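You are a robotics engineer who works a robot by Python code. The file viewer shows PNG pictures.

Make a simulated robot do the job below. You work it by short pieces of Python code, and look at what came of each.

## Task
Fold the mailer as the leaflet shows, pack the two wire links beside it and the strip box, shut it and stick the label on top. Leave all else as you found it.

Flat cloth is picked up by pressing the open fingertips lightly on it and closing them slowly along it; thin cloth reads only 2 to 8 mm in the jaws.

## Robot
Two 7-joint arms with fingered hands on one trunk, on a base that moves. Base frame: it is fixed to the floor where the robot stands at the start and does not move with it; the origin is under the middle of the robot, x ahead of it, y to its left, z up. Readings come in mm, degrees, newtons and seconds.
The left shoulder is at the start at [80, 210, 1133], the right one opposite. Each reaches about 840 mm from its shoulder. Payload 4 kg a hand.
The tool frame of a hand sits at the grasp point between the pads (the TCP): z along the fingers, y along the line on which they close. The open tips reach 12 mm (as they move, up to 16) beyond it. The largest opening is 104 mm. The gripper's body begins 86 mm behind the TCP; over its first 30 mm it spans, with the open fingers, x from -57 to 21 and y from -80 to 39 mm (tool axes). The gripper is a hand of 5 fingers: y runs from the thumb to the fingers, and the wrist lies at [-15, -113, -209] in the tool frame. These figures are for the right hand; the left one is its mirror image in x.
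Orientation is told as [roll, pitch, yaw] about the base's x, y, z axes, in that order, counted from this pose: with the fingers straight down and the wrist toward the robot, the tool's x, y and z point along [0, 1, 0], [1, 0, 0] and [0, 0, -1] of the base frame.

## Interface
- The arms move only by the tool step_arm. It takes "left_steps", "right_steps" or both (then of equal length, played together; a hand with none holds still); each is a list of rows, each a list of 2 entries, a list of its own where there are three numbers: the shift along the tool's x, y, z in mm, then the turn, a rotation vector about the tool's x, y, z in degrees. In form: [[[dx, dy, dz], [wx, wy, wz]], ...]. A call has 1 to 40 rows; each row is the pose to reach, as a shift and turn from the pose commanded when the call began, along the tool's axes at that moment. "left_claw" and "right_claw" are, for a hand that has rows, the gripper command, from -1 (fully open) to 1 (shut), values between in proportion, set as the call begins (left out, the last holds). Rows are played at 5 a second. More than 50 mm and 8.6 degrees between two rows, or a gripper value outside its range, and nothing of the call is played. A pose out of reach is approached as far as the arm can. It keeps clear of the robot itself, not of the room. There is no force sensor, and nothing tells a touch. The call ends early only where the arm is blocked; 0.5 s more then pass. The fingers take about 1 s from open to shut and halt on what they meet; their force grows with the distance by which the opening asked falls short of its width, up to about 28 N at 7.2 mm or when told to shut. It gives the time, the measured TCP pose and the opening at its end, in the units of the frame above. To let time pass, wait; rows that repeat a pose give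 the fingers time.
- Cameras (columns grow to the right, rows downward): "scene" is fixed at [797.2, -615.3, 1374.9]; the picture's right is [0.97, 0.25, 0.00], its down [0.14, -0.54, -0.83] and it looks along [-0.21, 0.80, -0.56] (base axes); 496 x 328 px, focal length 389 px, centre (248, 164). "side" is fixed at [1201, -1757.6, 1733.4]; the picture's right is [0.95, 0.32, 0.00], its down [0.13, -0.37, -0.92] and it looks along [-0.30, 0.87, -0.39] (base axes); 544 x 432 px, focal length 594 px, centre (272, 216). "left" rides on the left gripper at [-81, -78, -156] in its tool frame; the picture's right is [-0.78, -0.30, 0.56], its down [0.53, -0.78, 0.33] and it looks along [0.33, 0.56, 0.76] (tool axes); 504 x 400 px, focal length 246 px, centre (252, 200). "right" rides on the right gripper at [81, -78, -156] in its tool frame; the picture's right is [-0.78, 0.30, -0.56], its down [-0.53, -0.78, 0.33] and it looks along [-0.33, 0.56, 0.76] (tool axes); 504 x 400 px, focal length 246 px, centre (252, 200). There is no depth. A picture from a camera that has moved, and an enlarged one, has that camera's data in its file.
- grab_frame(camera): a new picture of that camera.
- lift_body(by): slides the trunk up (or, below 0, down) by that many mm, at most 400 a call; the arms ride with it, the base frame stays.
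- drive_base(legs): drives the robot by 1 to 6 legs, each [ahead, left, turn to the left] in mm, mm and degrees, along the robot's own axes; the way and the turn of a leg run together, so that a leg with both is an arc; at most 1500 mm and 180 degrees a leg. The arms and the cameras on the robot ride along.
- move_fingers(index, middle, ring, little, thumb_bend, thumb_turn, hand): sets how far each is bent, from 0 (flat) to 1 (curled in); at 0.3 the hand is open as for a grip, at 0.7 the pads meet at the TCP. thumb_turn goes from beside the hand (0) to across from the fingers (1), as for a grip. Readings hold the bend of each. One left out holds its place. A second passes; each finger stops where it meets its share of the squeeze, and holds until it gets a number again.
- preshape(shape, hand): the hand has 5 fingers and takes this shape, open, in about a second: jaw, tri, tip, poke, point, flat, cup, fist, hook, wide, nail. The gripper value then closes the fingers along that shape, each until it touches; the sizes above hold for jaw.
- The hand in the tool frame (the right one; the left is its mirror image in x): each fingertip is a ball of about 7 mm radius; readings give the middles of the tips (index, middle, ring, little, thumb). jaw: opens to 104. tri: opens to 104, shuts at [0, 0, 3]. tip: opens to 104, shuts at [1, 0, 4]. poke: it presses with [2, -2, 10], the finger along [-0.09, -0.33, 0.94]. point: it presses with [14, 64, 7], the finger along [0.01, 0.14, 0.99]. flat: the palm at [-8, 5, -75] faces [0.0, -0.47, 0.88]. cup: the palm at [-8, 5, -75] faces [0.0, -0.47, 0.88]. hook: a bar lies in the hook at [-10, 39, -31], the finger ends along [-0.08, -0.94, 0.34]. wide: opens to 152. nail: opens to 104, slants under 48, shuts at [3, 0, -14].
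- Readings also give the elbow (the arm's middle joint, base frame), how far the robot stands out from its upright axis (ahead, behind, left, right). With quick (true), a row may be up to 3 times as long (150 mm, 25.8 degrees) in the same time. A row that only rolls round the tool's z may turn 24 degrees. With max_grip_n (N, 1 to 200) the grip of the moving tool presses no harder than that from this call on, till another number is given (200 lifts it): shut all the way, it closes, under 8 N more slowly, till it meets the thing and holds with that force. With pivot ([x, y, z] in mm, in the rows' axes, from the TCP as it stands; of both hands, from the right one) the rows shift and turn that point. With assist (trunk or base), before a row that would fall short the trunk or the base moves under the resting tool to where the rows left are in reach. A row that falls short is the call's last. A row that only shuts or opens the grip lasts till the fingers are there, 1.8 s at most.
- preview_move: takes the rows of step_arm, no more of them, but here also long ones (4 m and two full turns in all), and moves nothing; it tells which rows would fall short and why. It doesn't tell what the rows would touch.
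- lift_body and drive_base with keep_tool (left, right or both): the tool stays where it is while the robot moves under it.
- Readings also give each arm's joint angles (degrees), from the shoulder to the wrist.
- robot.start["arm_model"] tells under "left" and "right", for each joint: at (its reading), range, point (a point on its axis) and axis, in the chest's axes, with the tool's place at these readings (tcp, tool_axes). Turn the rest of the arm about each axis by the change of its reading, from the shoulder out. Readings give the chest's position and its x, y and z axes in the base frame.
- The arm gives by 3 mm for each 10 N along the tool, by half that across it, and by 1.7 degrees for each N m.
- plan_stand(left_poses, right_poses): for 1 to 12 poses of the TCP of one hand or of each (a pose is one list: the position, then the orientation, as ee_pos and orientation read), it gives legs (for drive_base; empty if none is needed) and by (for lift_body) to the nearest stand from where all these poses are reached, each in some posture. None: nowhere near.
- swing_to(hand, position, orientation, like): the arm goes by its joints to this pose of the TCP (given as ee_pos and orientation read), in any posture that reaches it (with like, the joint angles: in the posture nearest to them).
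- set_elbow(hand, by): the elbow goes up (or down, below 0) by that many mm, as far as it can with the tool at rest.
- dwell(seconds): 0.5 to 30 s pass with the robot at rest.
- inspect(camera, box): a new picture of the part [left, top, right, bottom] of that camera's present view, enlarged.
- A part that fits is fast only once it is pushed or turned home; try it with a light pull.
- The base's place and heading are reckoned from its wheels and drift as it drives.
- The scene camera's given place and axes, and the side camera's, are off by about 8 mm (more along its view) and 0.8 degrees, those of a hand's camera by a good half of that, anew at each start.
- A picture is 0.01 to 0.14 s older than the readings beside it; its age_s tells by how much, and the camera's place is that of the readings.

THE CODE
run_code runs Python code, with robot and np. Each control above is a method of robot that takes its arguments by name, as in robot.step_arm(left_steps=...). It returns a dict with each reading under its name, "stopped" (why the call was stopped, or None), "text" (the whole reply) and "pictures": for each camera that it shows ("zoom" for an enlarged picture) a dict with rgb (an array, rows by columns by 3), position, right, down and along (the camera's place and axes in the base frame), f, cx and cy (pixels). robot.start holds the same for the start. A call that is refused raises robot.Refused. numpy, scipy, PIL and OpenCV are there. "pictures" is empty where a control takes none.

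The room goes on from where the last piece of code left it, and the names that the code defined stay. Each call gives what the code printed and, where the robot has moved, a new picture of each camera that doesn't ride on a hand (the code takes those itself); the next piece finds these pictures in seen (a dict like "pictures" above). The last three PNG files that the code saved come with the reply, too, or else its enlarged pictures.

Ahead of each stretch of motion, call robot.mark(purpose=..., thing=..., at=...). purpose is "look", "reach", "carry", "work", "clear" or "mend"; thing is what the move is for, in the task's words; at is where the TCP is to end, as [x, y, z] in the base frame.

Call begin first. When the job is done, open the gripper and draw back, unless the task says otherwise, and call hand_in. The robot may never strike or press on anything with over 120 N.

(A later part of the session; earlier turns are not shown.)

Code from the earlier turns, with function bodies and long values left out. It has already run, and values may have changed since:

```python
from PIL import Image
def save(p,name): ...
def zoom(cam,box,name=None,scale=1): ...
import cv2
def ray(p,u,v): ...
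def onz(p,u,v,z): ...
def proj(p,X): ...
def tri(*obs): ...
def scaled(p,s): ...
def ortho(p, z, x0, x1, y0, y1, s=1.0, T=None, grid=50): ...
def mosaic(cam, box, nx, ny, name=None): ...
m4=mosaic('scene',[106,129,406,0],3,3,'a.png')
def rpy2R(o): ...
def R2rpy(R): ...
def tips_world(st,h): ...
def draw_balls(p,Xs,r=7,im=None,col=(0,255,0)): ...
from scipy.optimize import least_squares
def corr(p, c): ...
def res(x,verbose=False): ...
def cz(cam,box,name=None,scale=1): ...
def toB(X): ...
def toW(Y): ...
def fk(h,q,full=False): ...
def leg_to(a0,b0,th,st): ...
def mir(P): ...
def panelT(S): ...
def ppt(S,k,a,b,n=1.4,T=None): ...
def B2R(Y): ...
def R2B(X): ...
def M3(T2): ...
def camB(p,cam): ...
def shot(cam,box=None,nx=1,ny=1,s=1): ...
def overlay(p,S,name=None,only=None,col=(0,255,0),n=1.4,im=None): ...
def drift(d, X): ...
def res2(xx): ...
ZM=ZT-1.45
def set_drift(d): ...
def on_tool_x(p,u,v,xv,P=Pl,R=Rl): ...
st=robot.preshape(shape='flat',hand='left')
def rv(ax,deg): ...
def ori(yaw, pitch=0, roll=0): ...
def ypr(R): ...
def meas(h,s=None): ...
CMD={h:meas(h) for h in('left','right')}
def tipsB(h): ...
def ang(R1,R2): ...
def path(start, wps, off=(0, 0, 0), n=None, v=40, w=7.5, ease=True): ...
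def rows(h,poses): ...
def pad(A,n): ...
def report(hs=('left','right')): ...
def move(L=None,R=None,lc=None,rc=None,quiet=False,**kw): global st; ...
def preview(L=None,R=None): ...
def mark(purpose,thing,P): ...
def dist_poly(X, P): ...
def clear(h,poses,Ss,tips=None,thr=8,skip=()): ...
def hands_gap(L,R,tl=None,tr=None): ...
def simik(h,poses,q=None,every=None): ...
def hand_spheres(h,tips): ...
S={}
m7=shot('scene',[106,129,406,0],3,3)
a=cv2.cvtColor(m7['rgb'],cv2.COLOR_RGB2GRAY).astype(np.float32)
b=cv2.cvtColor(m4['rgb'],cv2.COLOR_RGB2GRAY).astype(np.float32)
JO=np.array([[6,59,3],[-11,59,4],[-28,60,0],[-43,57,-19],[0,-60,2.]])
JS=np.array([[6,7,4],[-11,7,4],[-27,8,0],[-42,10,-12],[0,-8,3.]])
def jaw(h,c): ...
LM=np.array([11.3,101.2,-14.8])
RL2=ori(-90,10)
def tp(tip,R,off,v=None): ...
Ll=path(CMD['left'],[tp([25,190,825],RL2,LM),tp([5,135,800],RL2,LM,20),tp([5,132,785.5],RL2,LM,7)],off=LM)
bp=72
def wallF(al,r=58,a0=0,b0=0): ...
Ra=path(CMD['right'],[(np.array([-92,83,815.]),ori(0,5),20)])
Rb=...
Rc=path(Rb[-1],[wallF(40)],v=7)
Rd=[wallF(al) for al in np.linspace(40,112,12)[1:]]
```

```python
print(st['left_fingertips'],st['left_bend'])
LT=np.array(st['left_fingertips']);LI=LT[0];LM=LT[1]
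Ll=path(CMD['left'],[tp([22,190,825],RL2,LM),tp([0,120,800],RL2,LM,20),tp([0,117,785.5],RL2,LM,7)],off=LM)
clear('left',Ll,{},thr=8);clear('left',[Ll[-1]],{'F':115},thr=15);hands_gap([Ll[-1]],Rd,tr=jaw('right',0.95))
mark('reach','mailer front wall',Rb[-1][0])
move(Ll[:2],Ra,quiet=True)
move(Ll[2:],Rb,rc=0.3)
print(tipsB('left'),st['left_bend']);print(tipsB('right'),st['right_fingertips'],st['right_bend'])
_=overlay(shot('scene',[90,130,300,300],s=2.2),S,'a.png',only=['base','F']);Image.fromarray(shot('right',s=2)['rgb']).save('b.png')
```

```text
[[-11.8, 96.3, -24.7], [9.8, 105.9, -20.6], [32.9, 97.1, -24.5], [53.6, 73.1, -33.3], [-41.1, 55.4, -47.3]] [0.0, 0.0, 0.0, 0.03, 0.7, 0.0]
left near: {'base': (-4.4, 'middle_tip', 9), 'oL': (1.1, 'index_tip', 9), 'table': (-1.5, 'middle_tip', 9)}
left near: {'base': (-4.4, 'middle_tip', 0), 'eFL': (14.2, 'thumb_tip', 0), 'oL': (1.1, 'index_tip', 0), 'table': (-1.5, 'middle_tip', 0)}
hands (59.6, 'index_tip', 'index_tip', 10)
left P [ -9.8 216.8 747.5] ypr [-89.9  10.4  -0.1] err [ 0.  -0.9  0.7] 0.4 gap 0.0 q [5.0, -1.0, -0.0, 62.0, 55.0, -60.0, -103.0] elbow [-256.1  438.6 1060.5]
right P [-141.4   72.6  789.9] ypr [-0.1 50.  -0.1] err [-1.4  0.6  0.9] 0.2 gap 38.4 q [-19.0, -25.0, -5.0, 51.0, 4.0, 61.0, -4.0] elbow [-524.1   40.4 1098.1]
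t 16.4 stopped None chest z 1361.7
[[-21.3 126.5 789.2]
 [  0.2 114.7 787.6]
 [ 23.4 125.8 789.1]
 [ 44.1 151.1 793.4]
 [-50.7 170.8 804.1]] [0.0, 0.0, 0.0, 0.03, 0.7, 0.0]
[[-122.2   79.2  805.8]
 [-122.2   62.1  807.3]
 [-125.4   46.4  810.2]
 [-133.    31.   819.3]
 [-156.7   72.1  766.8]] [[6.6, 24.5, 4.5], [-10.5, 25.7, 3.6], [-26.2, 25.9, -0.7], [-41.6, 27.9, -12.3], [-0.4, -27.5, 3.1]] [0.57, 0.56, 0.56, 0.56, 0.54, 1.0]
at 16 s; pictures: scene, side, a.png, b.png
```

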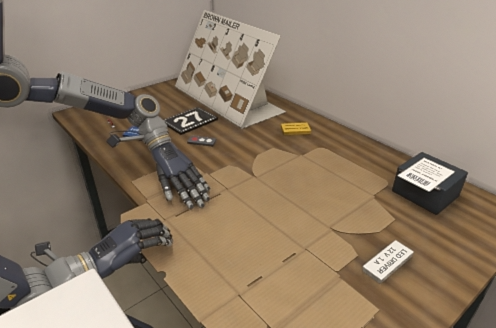

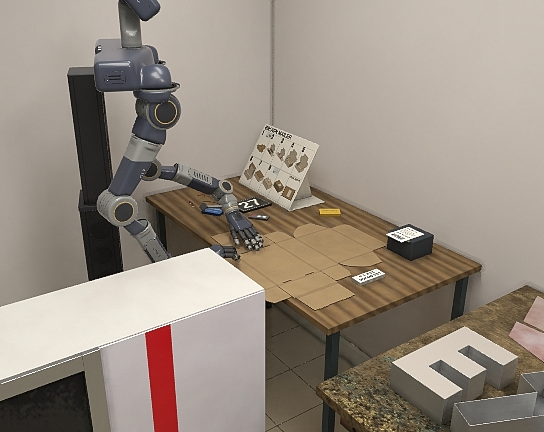

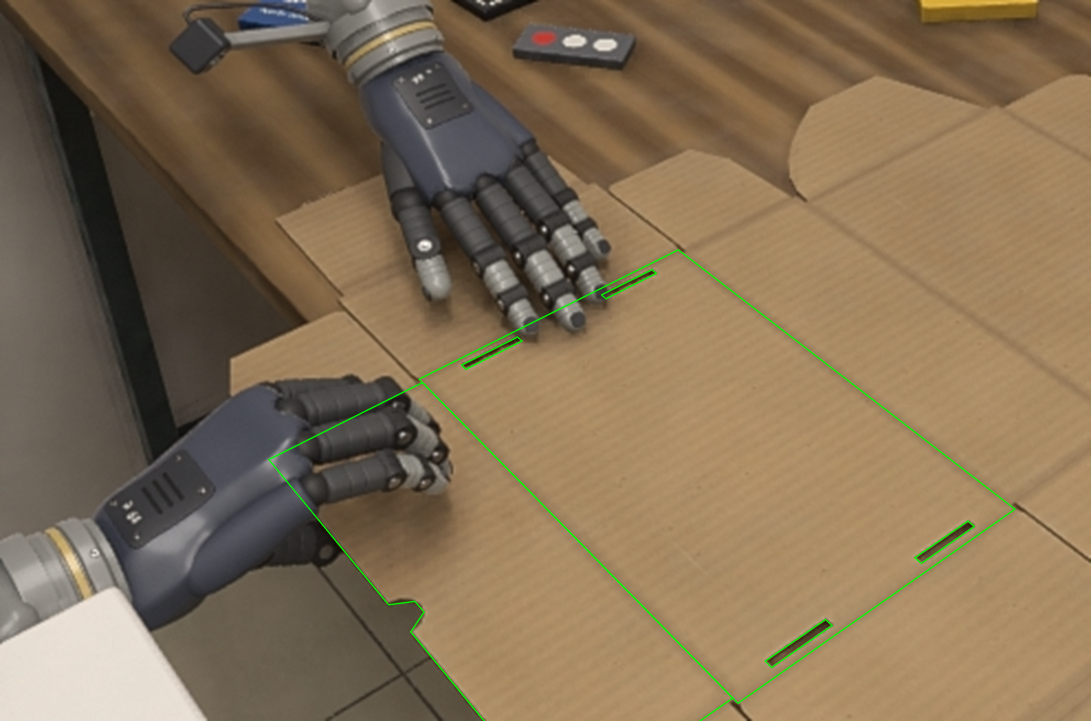

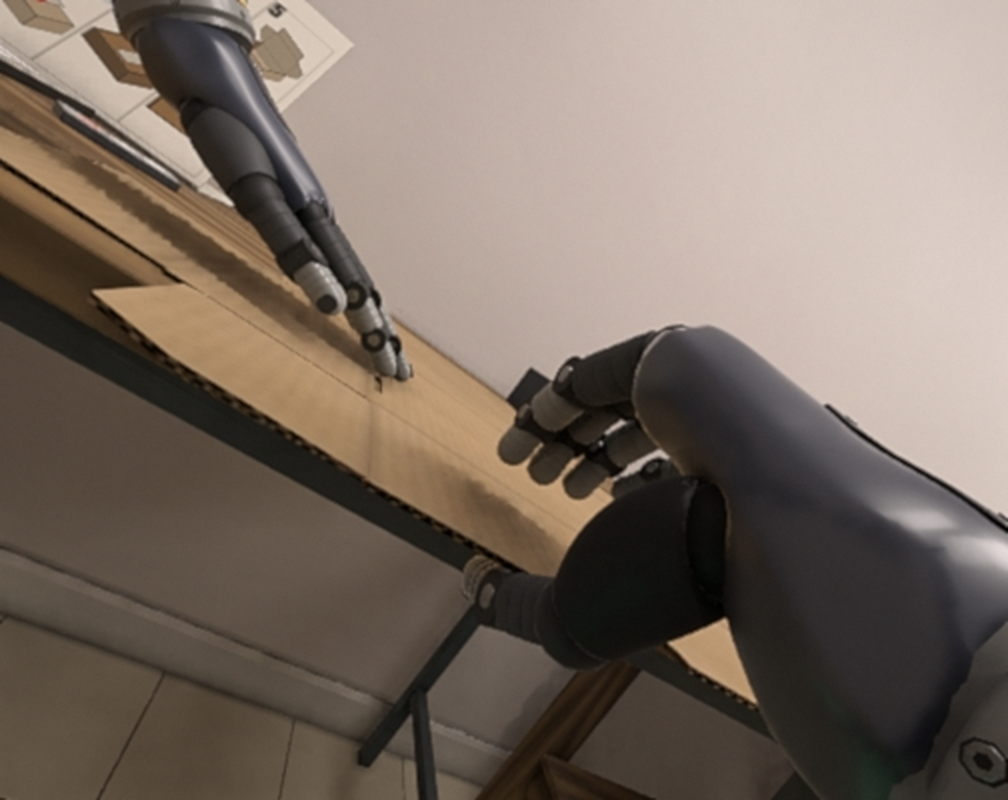

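```python
mark('work','mailer front wall',Rd[-1][0])
Lh=[(CMD['left'][0]-[0,0,2.0],CMD['left'][1])]
move(Lh,Rc[:3],quiet=True)
move(Lh,Rc[3:]+[Rc[-1]],rc=1,max_grip_n=20)
print(tipsB('left'));print(tipsB('right'),st['right_fingertips'],st['right_bend'])
_=overlay(shot('scene',[90,130,300,300],s=2.2),{'F':40},'a.png',only=['base','F','eFL','eFR']);Image.fromarray(shot('left',[250,0,450,160],s=2)['rgb']).save('b.png')
```

```text
left P [ -8.8 216.4 749.8] ypr [-89.7  11.2   0.1] err [ 1.  -1.3  5. ] 1.2 gap 0.2 q [5.0, -1.0, 0.0, 61.0, 56.0, -60.0, -104.0] elbow [-256.1  438.6 1060.5]
right P [-132.2   72.2  818.5] ypr [-0.1 50.  -0.2] err [-1.2  0.2 -0.2] 0.2 gap 26.0 q [-19.0, -29.0, -4.0, 61.0, 3.0, 55.0, -4.0] elbow [-542.8   40.5 1109.7]
t 18.6 stopped None chest z 1361.7
[[-20.3 125.9 793.4]
 [  2.9 115.5 791.3]
 [ 24.4 125.  792.6]
 [ 45.6 150.8 796.4]
 [-49.7 171.1 806.9]]
[[-119.4   78.4  827.3]
 [-122.    61.1  824.3]
 [-124.7   44.7  828.5]
 [-132.5   28.4  837.6]
 [-150.2   72.3  792.9]] [[6.2, 14.9, 4.1], [-11.1, 11.0, 4.1], [-27.5, 12.4, -0.6], [-43.8, 14.3, -12.4], [0.2, -31.2, 2.7]] [0.65, 0.67, 0.67, 0.67, 0.54, 1.0]
at 19 s; pictures: scene, side, a.png, b.png
```

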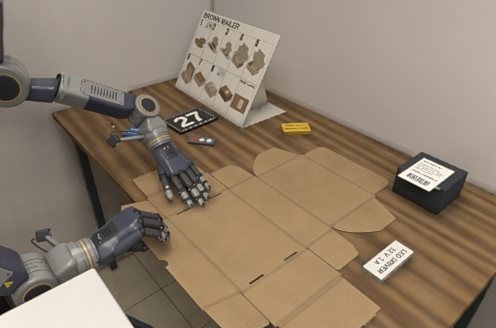

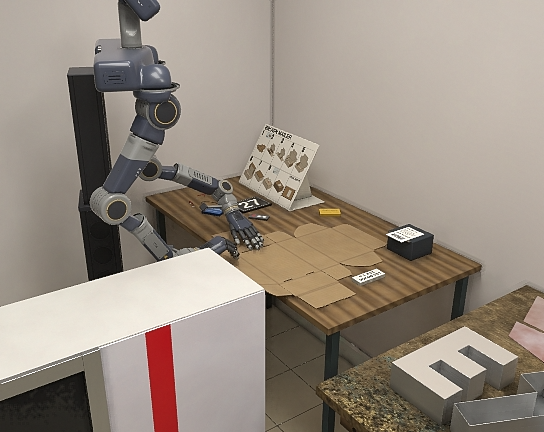

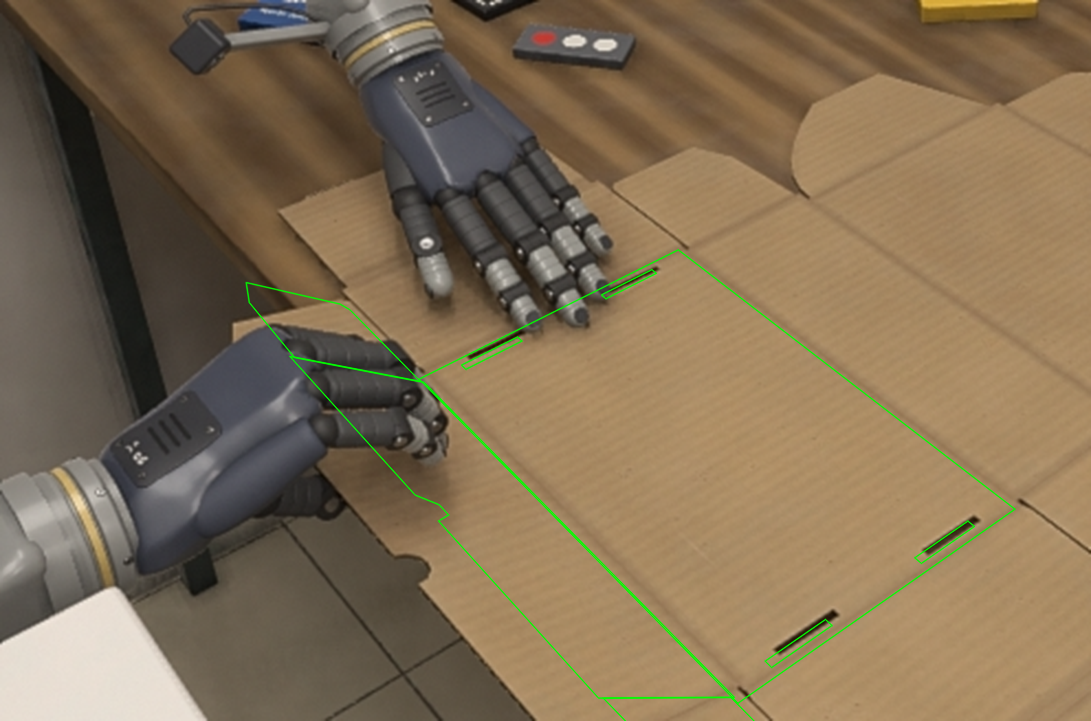

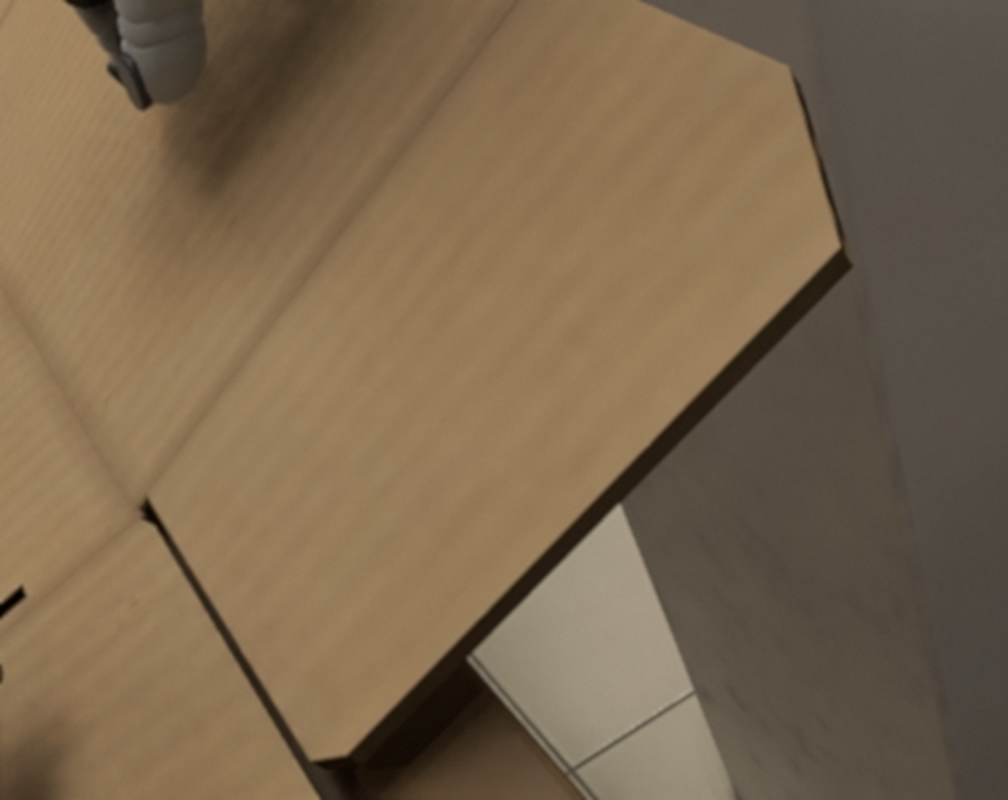

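```python
m7=shot('scene',[106,129,406,0],3,3);Image.fromarray(m7['rgb']).save('a.png')
m8=shot('side',[200,200,400,0],2,2);Image.fromarray(m8['rgb']).save('b.png')
r8=shot('right',[20,80,400,380],s=2);Image.fromarray(r8['rgb']).save('c.png')
def fitS(S0,keys,obs,prior=None):
    # obs: (picture, panel, a, b, u, v[, n])
    def f(x):
        S_=dict(S0);S_.update(zip(keys,x));T=panelT(S_)
        r=[proj(o[0],ppt(S_,o[1],o[2],o[3],o[6] if len(o)>6 else 1.45,T))-o[4:6] for o in obs]
        r=np.concatenate(r)
        if prior: r=np.r_[r,[(S_[k]-v)/s for k,(v,s) in prior.items()]]
        return r
    s=least_squares(f,[S0.get(k,0)+1e-3 for k in keys],loss='soft_l1',f_scale=2);S_=dict(S0);S_.update(zip(keys,[round(float(v),1) for v in s.x]))
    print(S_,'res',np.round(np.hypot(*s.fun[:2*len(obs)].reshape(-1,2).T),1).tolist());return S_
```

```text
at 20 s; pictures: a.png, b.png, c.png
```

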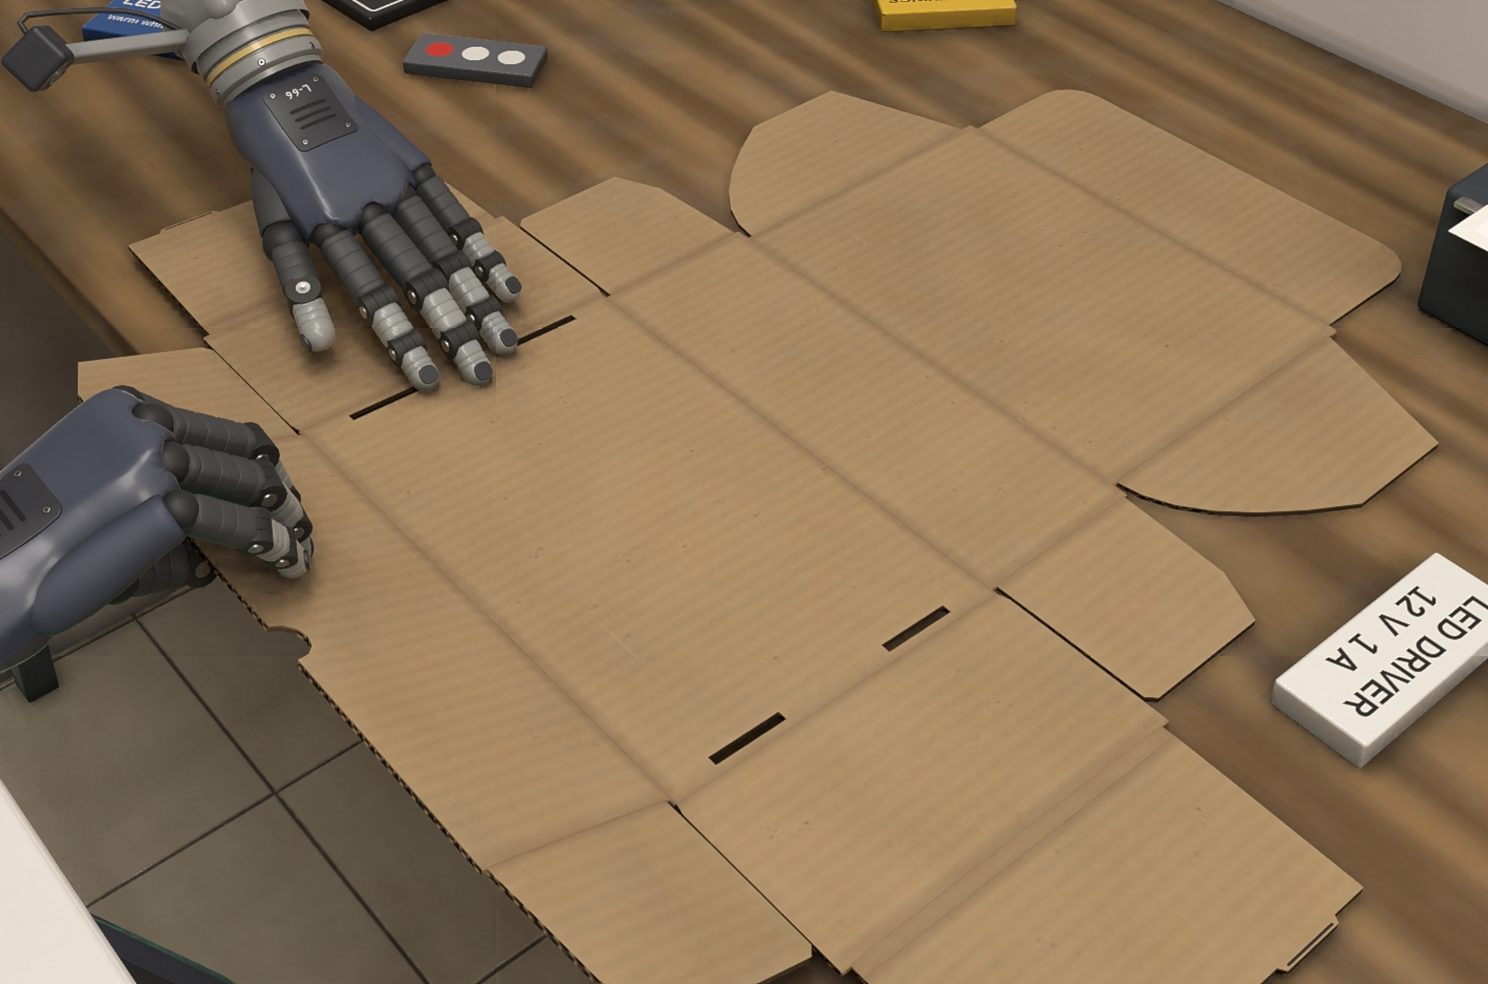

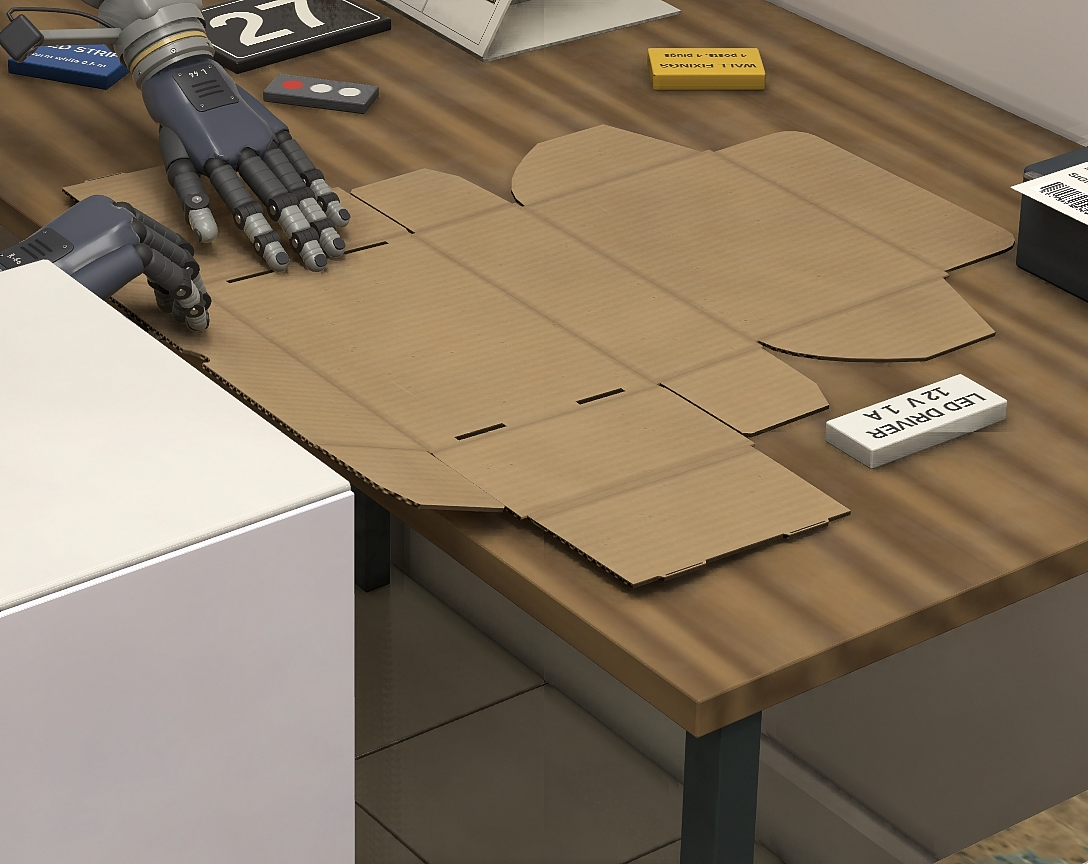

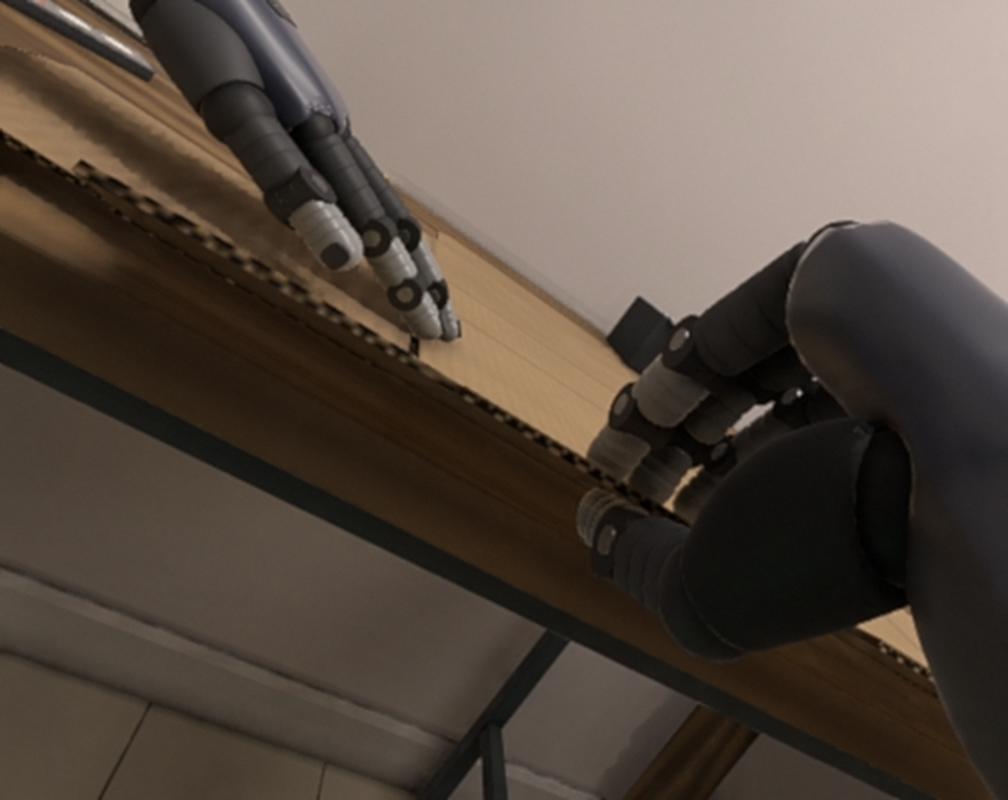

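```python
obs=[(m7,'base',28,-126.4,886,648),(m7,'base',63.5,-126.4,947,608),(m7,'base',-63.5,-126.4,712,761),(m7,'base',-28,-126.4,782,715),(m7,'base',-63.5,126.4,352,417),(m7,'base',63.5,126.4,573,318),
(m8,'base',28,-126.4,579,403),(m8,'base',63.5,-126.4,623,390),(m8,'base',-63.5,-126.4,457,438),(m8,'base',-28,-126.4,504,425),(m8,'base',-63.5,126.4,228,281),(m8,'base',63.5,126.4,386,243),
(m7,'F',-174,-130,484,869),(m7,'eFL',-156,212,78,362),(m8,'eFR',-156,-212,420,504),(m7,'wR',308.3,-200.4,1438,443),(m7,'wL',308.3,200,832,91),(m8,'wR',308.3,-200.4,995,333)]
S=fitS({'F':20},['a','b','yaw','tilt','roll','dz','F','B'],obs)
print(ppt(S,'base',86.5,0,0),ppt(S,'base',-86.5,0,0))
r=robot.preview_move(right_steps=[[[0,0,0],[0,0,0]]]);print([k for k in r])
print(robot.grab_frame(camera='right').keys())
```

```text
{'F': 17.5, 'a': 4.4, 'b': 0.0, 'yaw': 0.3, 'tilt': -3.1, 'roll': -0.0, 'dz': 4.6, 'B': 3.1} res [0.6, 1.1, 0.7, 0.6, 0.6, 1.2, 1.0, 0.4, 0.2, 1.0, 0.5, 1.2, 1.3, 0.5, 1.1, 0.6, 1.1, 0.9]
[ 90.8   0.5 781.4] [-82.   -0.5 790.7]
['stopped', 'text', 'every row is in reach', 'right fingertips at the last pose, as now bent (base frame)', 'pictures']
dict_keys(['stopped', 'text', 'taken', 'pictures'])
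at 20 s; pictures: scene, side
```

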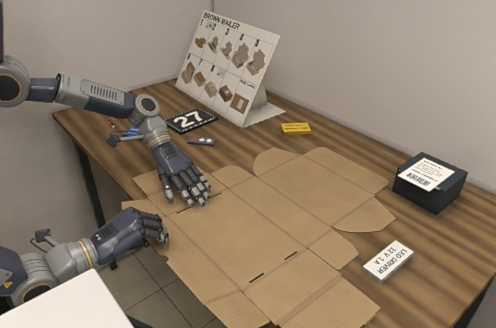

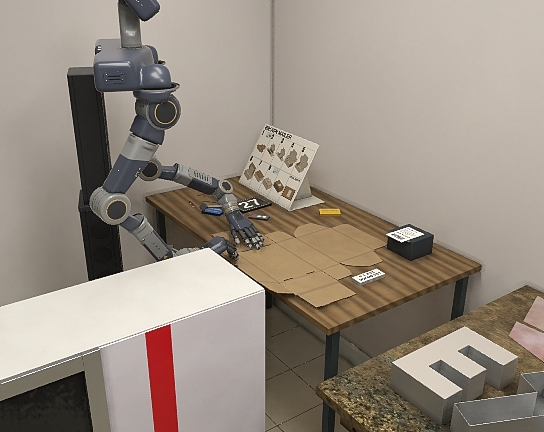

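```python
Lh=[(CMD['left'][0]-[0,0,2.0],CMD['left'][1]),(CMD['left'][0]-[0,0,3.5],CMD['left'][1])]
Rd=[wallF(al,a0=3) for al in np.linspace(40,75,6)[1:]]
move(Lh,Rd,rc=1,max_grip_n=200)
print(tipsB('left'));print(tipsB('right'),st['right_fingertips'],st['right_bend'])
_=overlay(shot('scene',[90,130,300,300],s=2.2),{'F':75,'a':4},'a.png',only=['base','F','eFL','eFR']);Image.fromarray(shot('right',s=2)['rgb']).save('b.png')
```

```text
left P [ -6.  215.6 746.6] ypr [-89.3  11.7   0.1] err [ 3.8 -2.1  5.3] 1.8 gap 0.2 q [5.0, -0.0, 0.0, 60.0, 57.0, -60.0, -105.0] elbow [-257.3  436.4 1063.4]
right P [-100.3   72.7  839.2] ypr [-0.1 15.1  0.3] err [-1.8  0.7  1.7] 0.3 gap 0.0 q [-8.0, -31.0, -9.0, 97.0, 3.0, -14.0, -8.0] elbow [-547.1   69.6 1114.3]
t 21.2 stopped None chest z 1361.7
[[-17.8 126.3 789.4]
 [  5.9 115.5 787.9]
 [ 28.5 125.8 789.8]
 [ 49.1 152.2 792.5]
 [-46.7 170.4 804.1]]
[[-102.4   78.4  836.5]
 [-101.8   61.6  835.7]
 [-101.1   45.5  837.5]
 [-102.4   30.5  850.8]
 [-114.6   72.8  833.1]] [[5.7, -2.7, 2.1], [-11.1, -2.3, 2.9], [-27.2, -1.1, 1.3], [-42.1, 1.1, -11.9], [0.1, -15.4, 2.2]] [0.72, 0.72, 0.72, 0.72, 0.62, 1.0]
at 21 s; pictures: scene, side, a.png, b.png
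```

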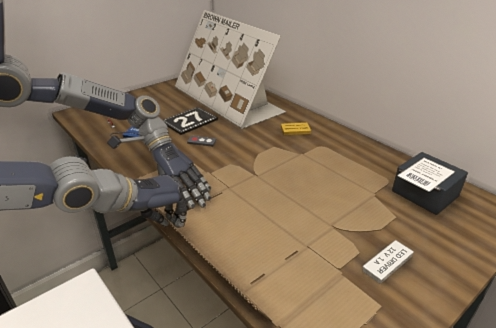

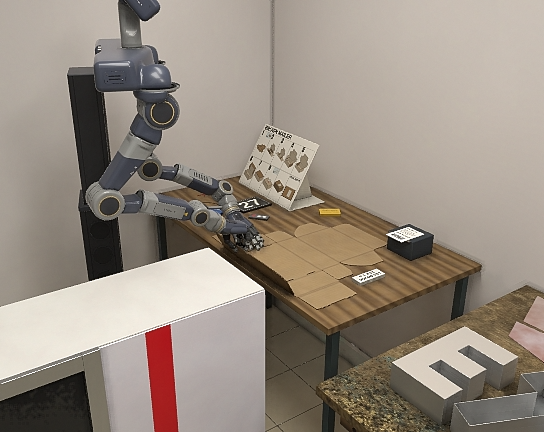

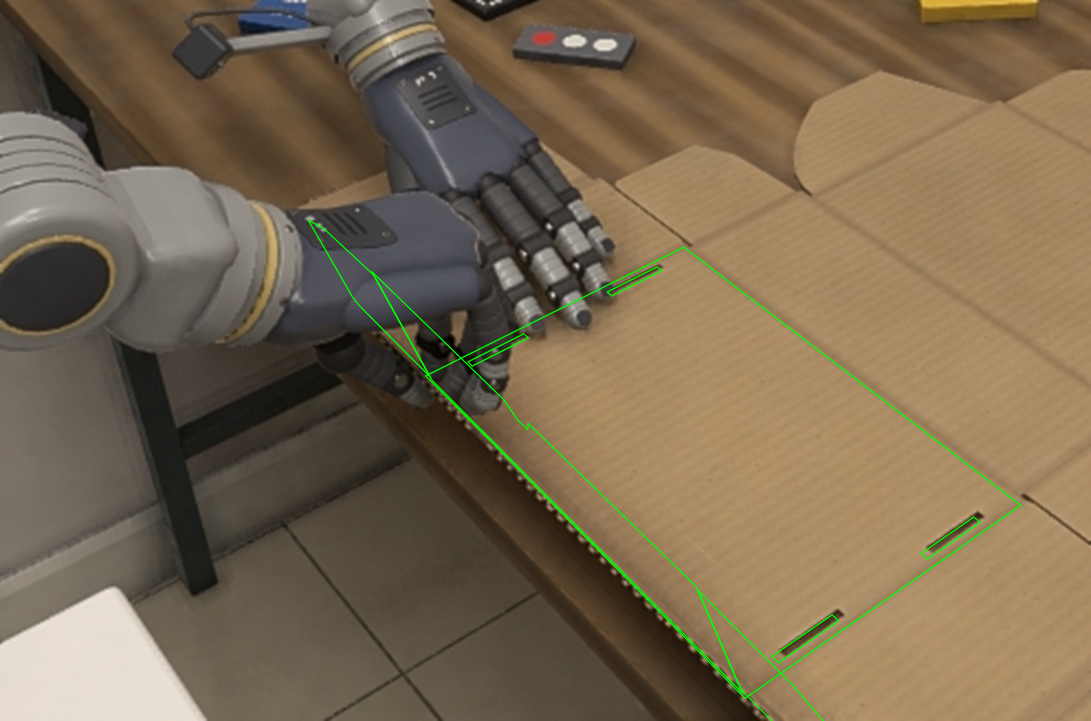

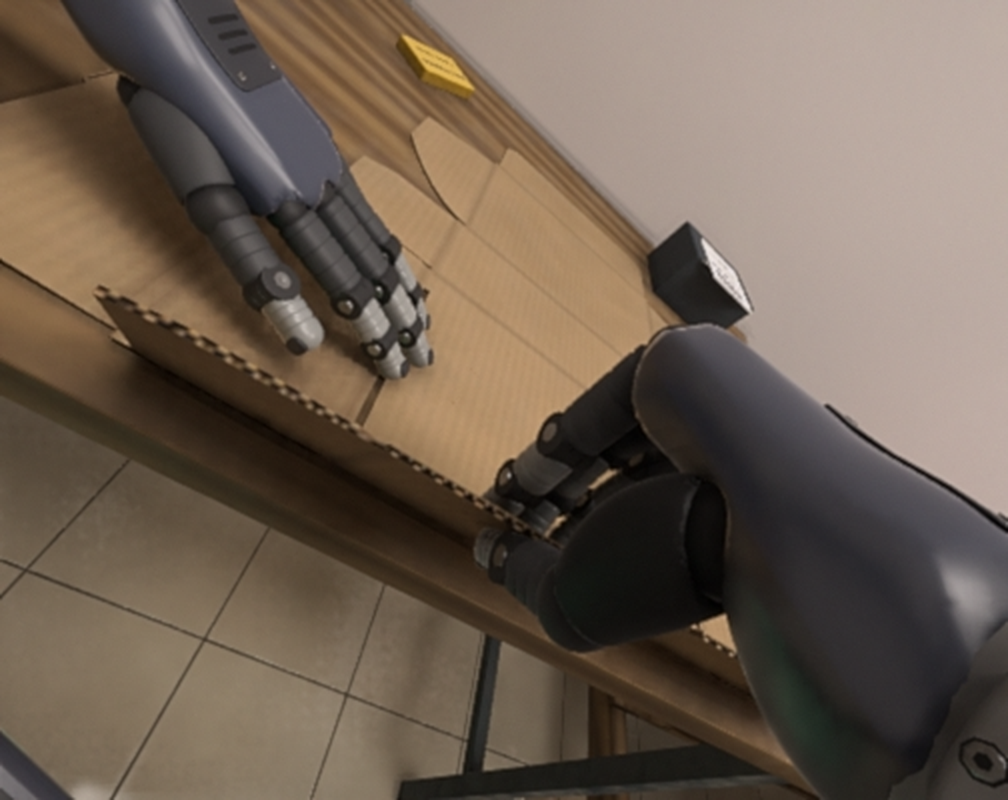

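```python
PO=np.array([0,-9,2.5])
def pinchF(al,pitch,r=54,a0=7,off=PO,b=bp): return tp([a0-86.5-r*np.cos(np.radians(al)),b,ZM+r*np.sin(np.radians(al))],ori(0,pitch),off)
als=np.linspace(60,116,8)[1:]
Rd=[pinchF(al,p,a0=7+3*u) for al,p,u in zip(als,np.linspace(15,-24,8)[1:],np.linspace(0,1,8)[1:])]
clear('right',Rd,[{'F':al,'a':8} for al in als],thr=10);hands_gap([CMD['left']],Rd)
mark('work','mailer front wall',Rd[-1][0])
move(None,Rd);report(['left'])
print(tipsB('right'))
pa=shot('scene',[120,160,330,328],s=2.2);_=overlay(pa,{'F':116,'a':10},'a.png',only=['base','F','eFL','eFR']);Image.fromarray(shot('side',[200,200,340,320],s=2)['rgb']).save('b.png')
```

```text
right near: {'F': (-4.3, 'thumb_tip', 6)}
hands (58.1, 'index_tip', 'index_tip', 6)
right P [-41.2  72.8 833.5] ypr [  0.1 -23.8  -0.1] err [2.4 0.8 4.9] 0.2 gap 0.0 q [-3.0, 8.0, -23.0, 81.0, 2.0, -75.0, 6.0] elbow [-360.4   25.5 1062.4]
t 23.1 stopped None chest z 1362.2
left P [ -7.5 216.5 747.9] ypr [-89.3  11.8   0. ] err [ 2.3 -1.2  6.6] 1.9 gap 0.2 q [5.0, -0.0, 0.0, 60.0, 57.0, -60.0, -105.0] elbow [-257.3  436.4 1063.4]
t 23.1 stopped None chest z 1362.2
[[-44.5  78.5 832.7]
 [-44.4  61.7 831.8]
 [-41.6  45.2 832.7]
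 [-35.3  30.7 844. ]
 [-54.3  72.5 838.2]]
at 23 s; pictures: scene, side, a.png, b.png
```

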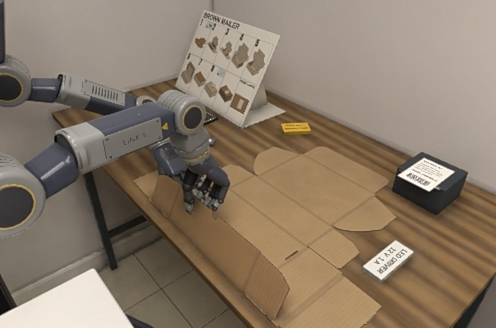

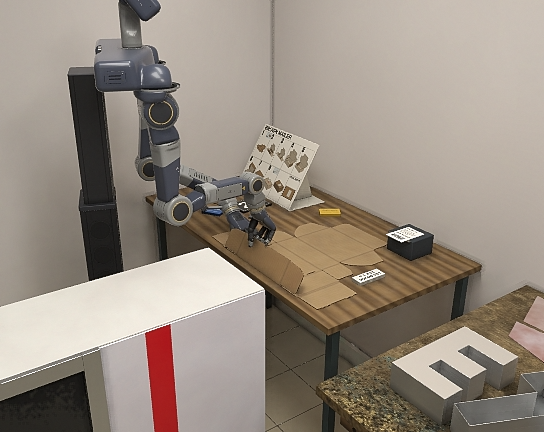

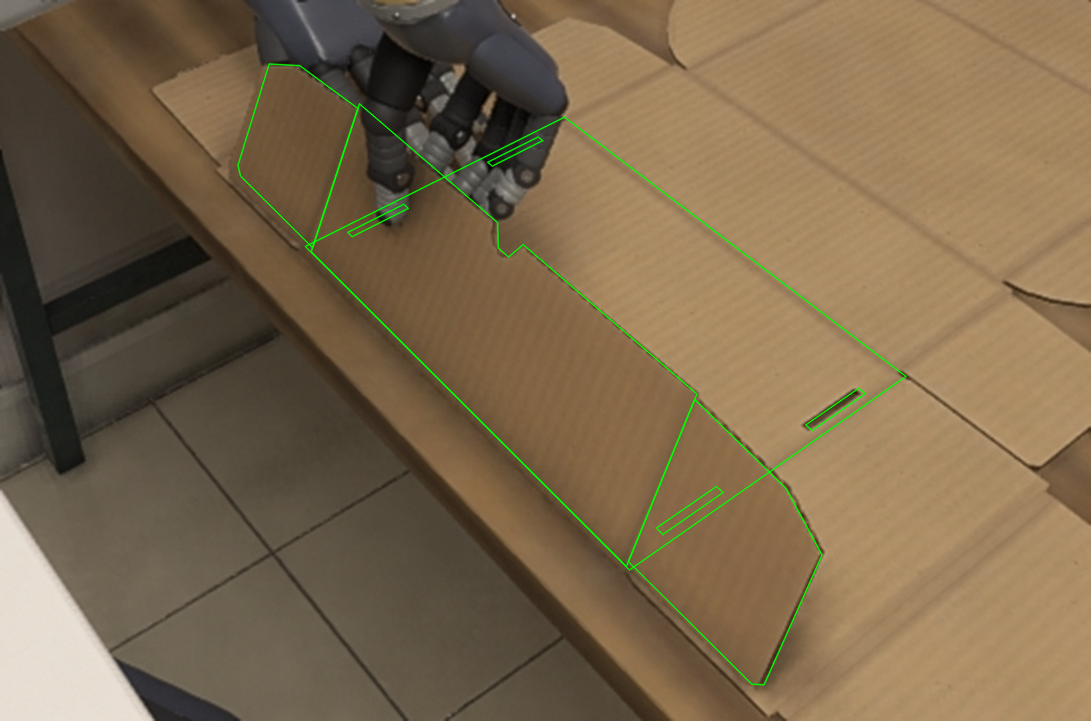

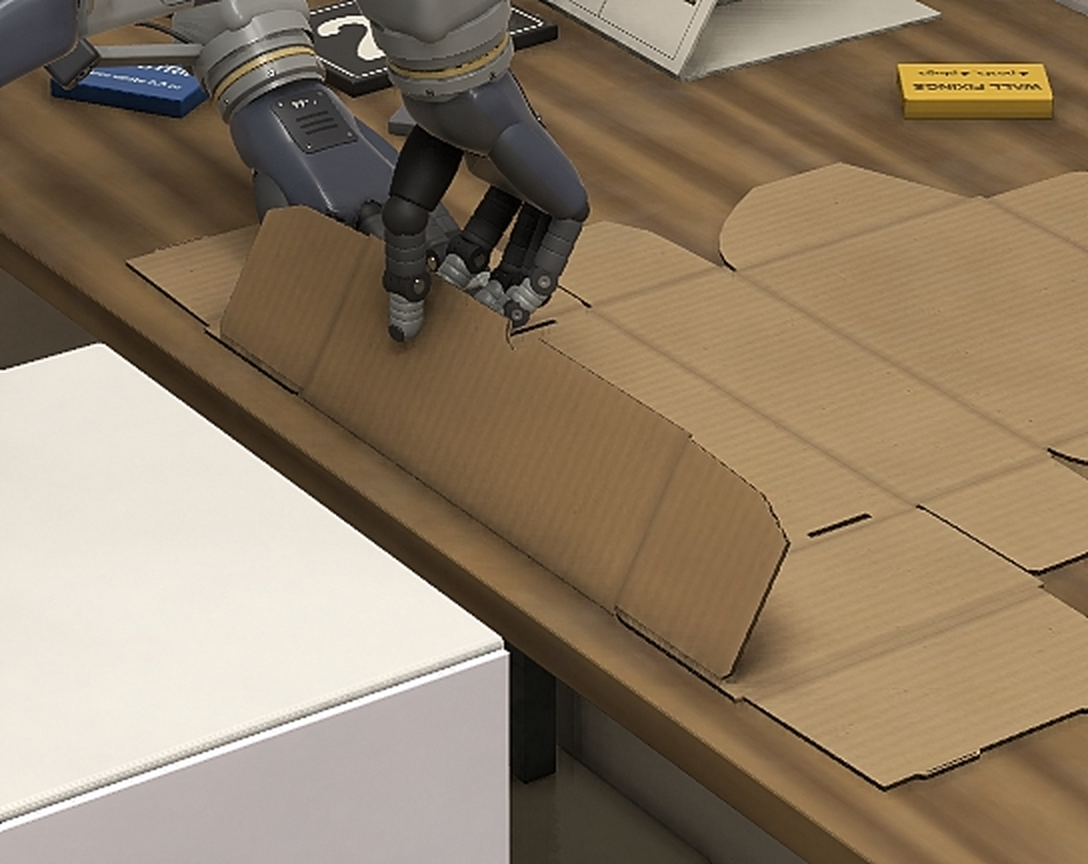

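```python
Rd=path(CMD['right'],[(np.array([-60,bp,838.]),ori(0,-12)),(np.array([-80,bp,841.]),ori(0,0))],v=10)
move(None,Rd,rc=0.1)
print(tipsB('right'))
pa=shot('scene',[120,160,330,328],s=2.2);_=overlay(pa,{'F':90,'a':10},'a.png',only=['base','F','eFL','eFR']);pb=shot('side',[200,200,340,320],s=2);_=overlay(pb,{'F':90,'a':10},'b.png',only=['base','F','eFL','eFR'])
```

```text
right P [-80.4  71.  842.4] ypr [0.1 0.1 0.2] err [-0.4 -1.   1.4] 0.2 gap 46.0 q [-0.0, -20.0, -17.0, 99.0, -3.0, -42.0, -4.0] elbow [-495.3   75.1 1084.9]
t 24.8 stopped None chest z 1361.4
[[ -50.7   77.   838.4]
 [ -51.    59.1  838.4]
 [ -49.5   42.3  842. ]
 [ -47.1   29.   854. ]
 [-111.5   70.4  839.5]]
at 25 s; pictures: scene, side, a.png, b.png
```

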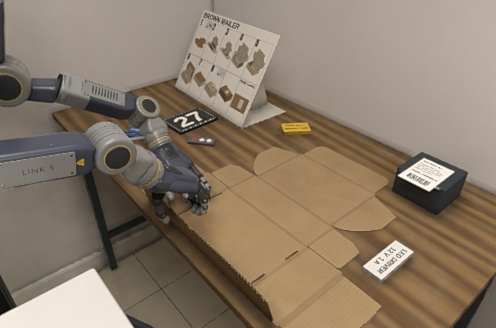

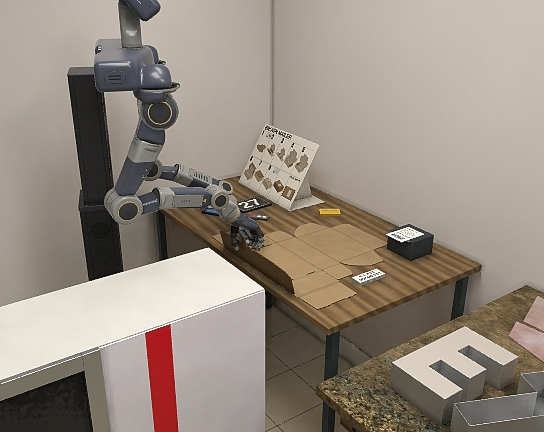

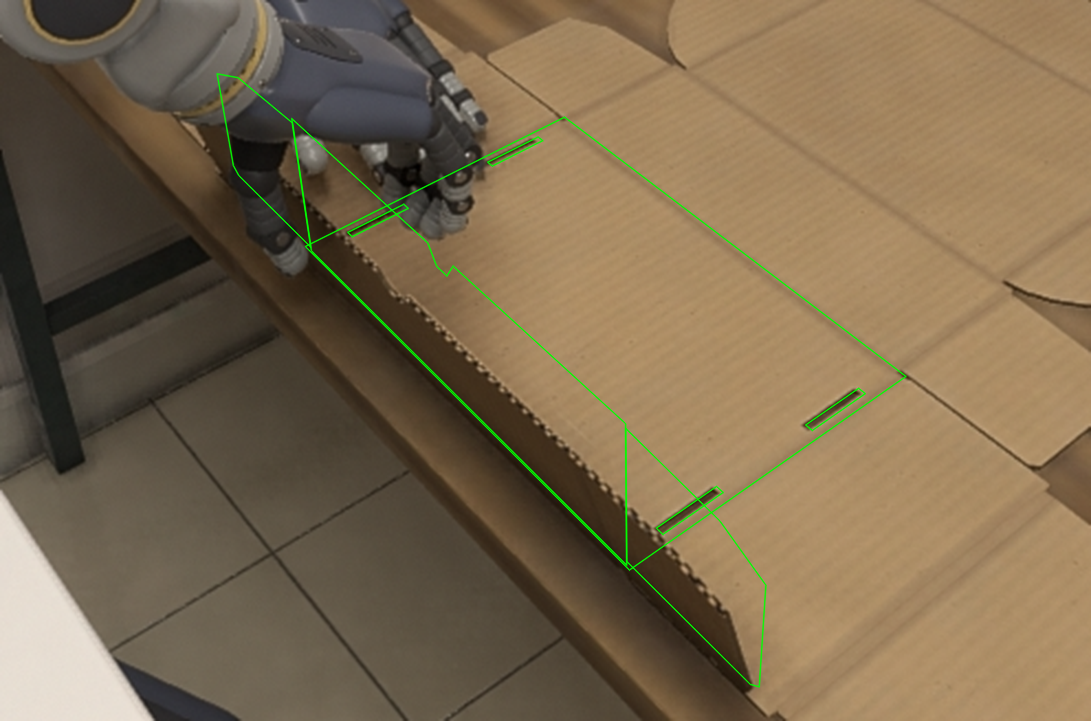

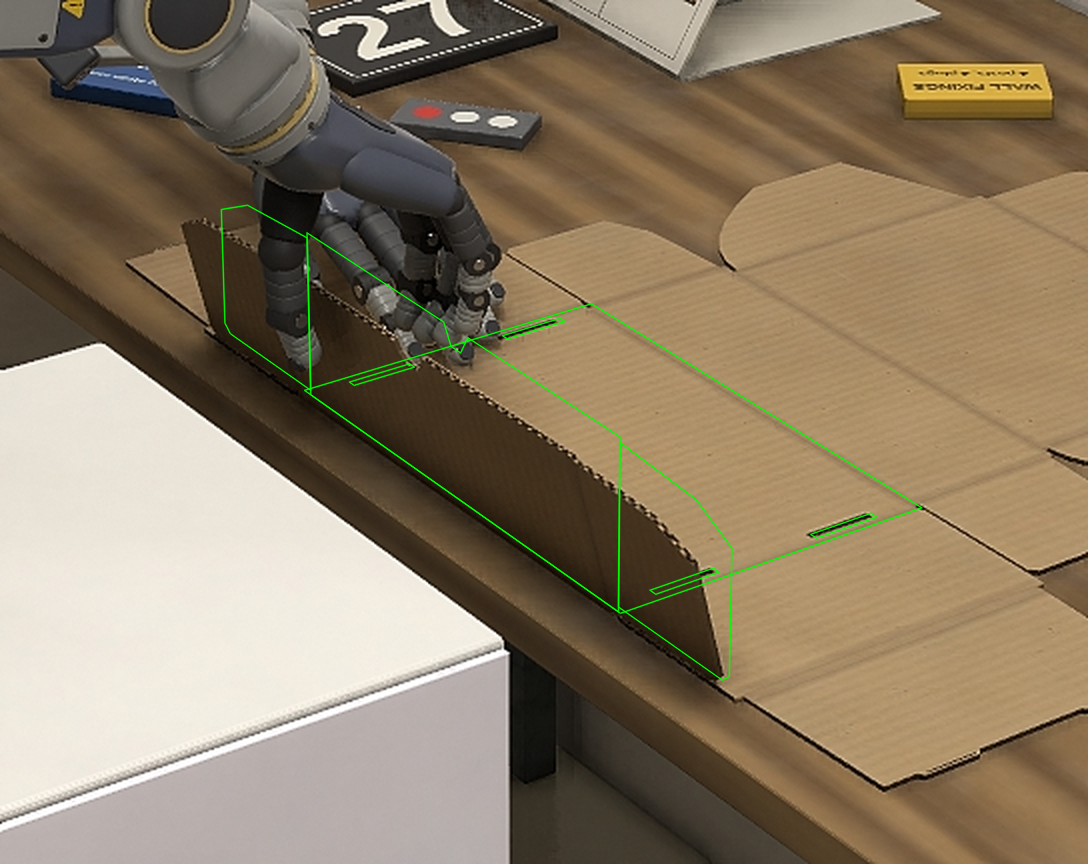

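```python
def fitF(pa,pb,pts_):
    return fitS(dict(S),['F'],pts_)
S={'a':10,'F':70}
S=fitS(S,['F'],[(pa,'eFR',-156,-212,728,612),(pb,'eFR',-156,-212,699,566),(pb,'eFL',-156,212,185,224,0)])
move(None,[CMD['right']]*2,rc=-1)
print(tipsB('right'))
pb=shot('side',[200,200,340,320],s=2);_=overlay(pb,{'F':60,'a':10},'b.png',only=['base','F','eFL','eFR'])
Image.fromarray(shot('right',[150,150,400,400],s=2)['rgb']).save('c.png')
```

```text
{'a': 10, 'F': 74.6} res [4.4, 2.3, 2.1]
right P [-81.1  71.1 842. ] ypr [ 0.1 -0.   0.2] err [-1.1 -0.9  1. ] 0.2 gap 98.0 q [-0.0, -20.0, -17.0, 99.0, -3.0, -42.0, -4.0] elbow [-492.9   73.2 1085.5]
t 30.2 stopped None chest z 1361.4
[[ -23.9   77.4  839. ]
 [ -22.4   60.   838.1]
 [ -22.    43.2  841.7]
 [ -24.    28.4  860.4]
 [-140.    71.1  839.1]]
at 30 s; pictures: scene, side, b.png, c.png
```

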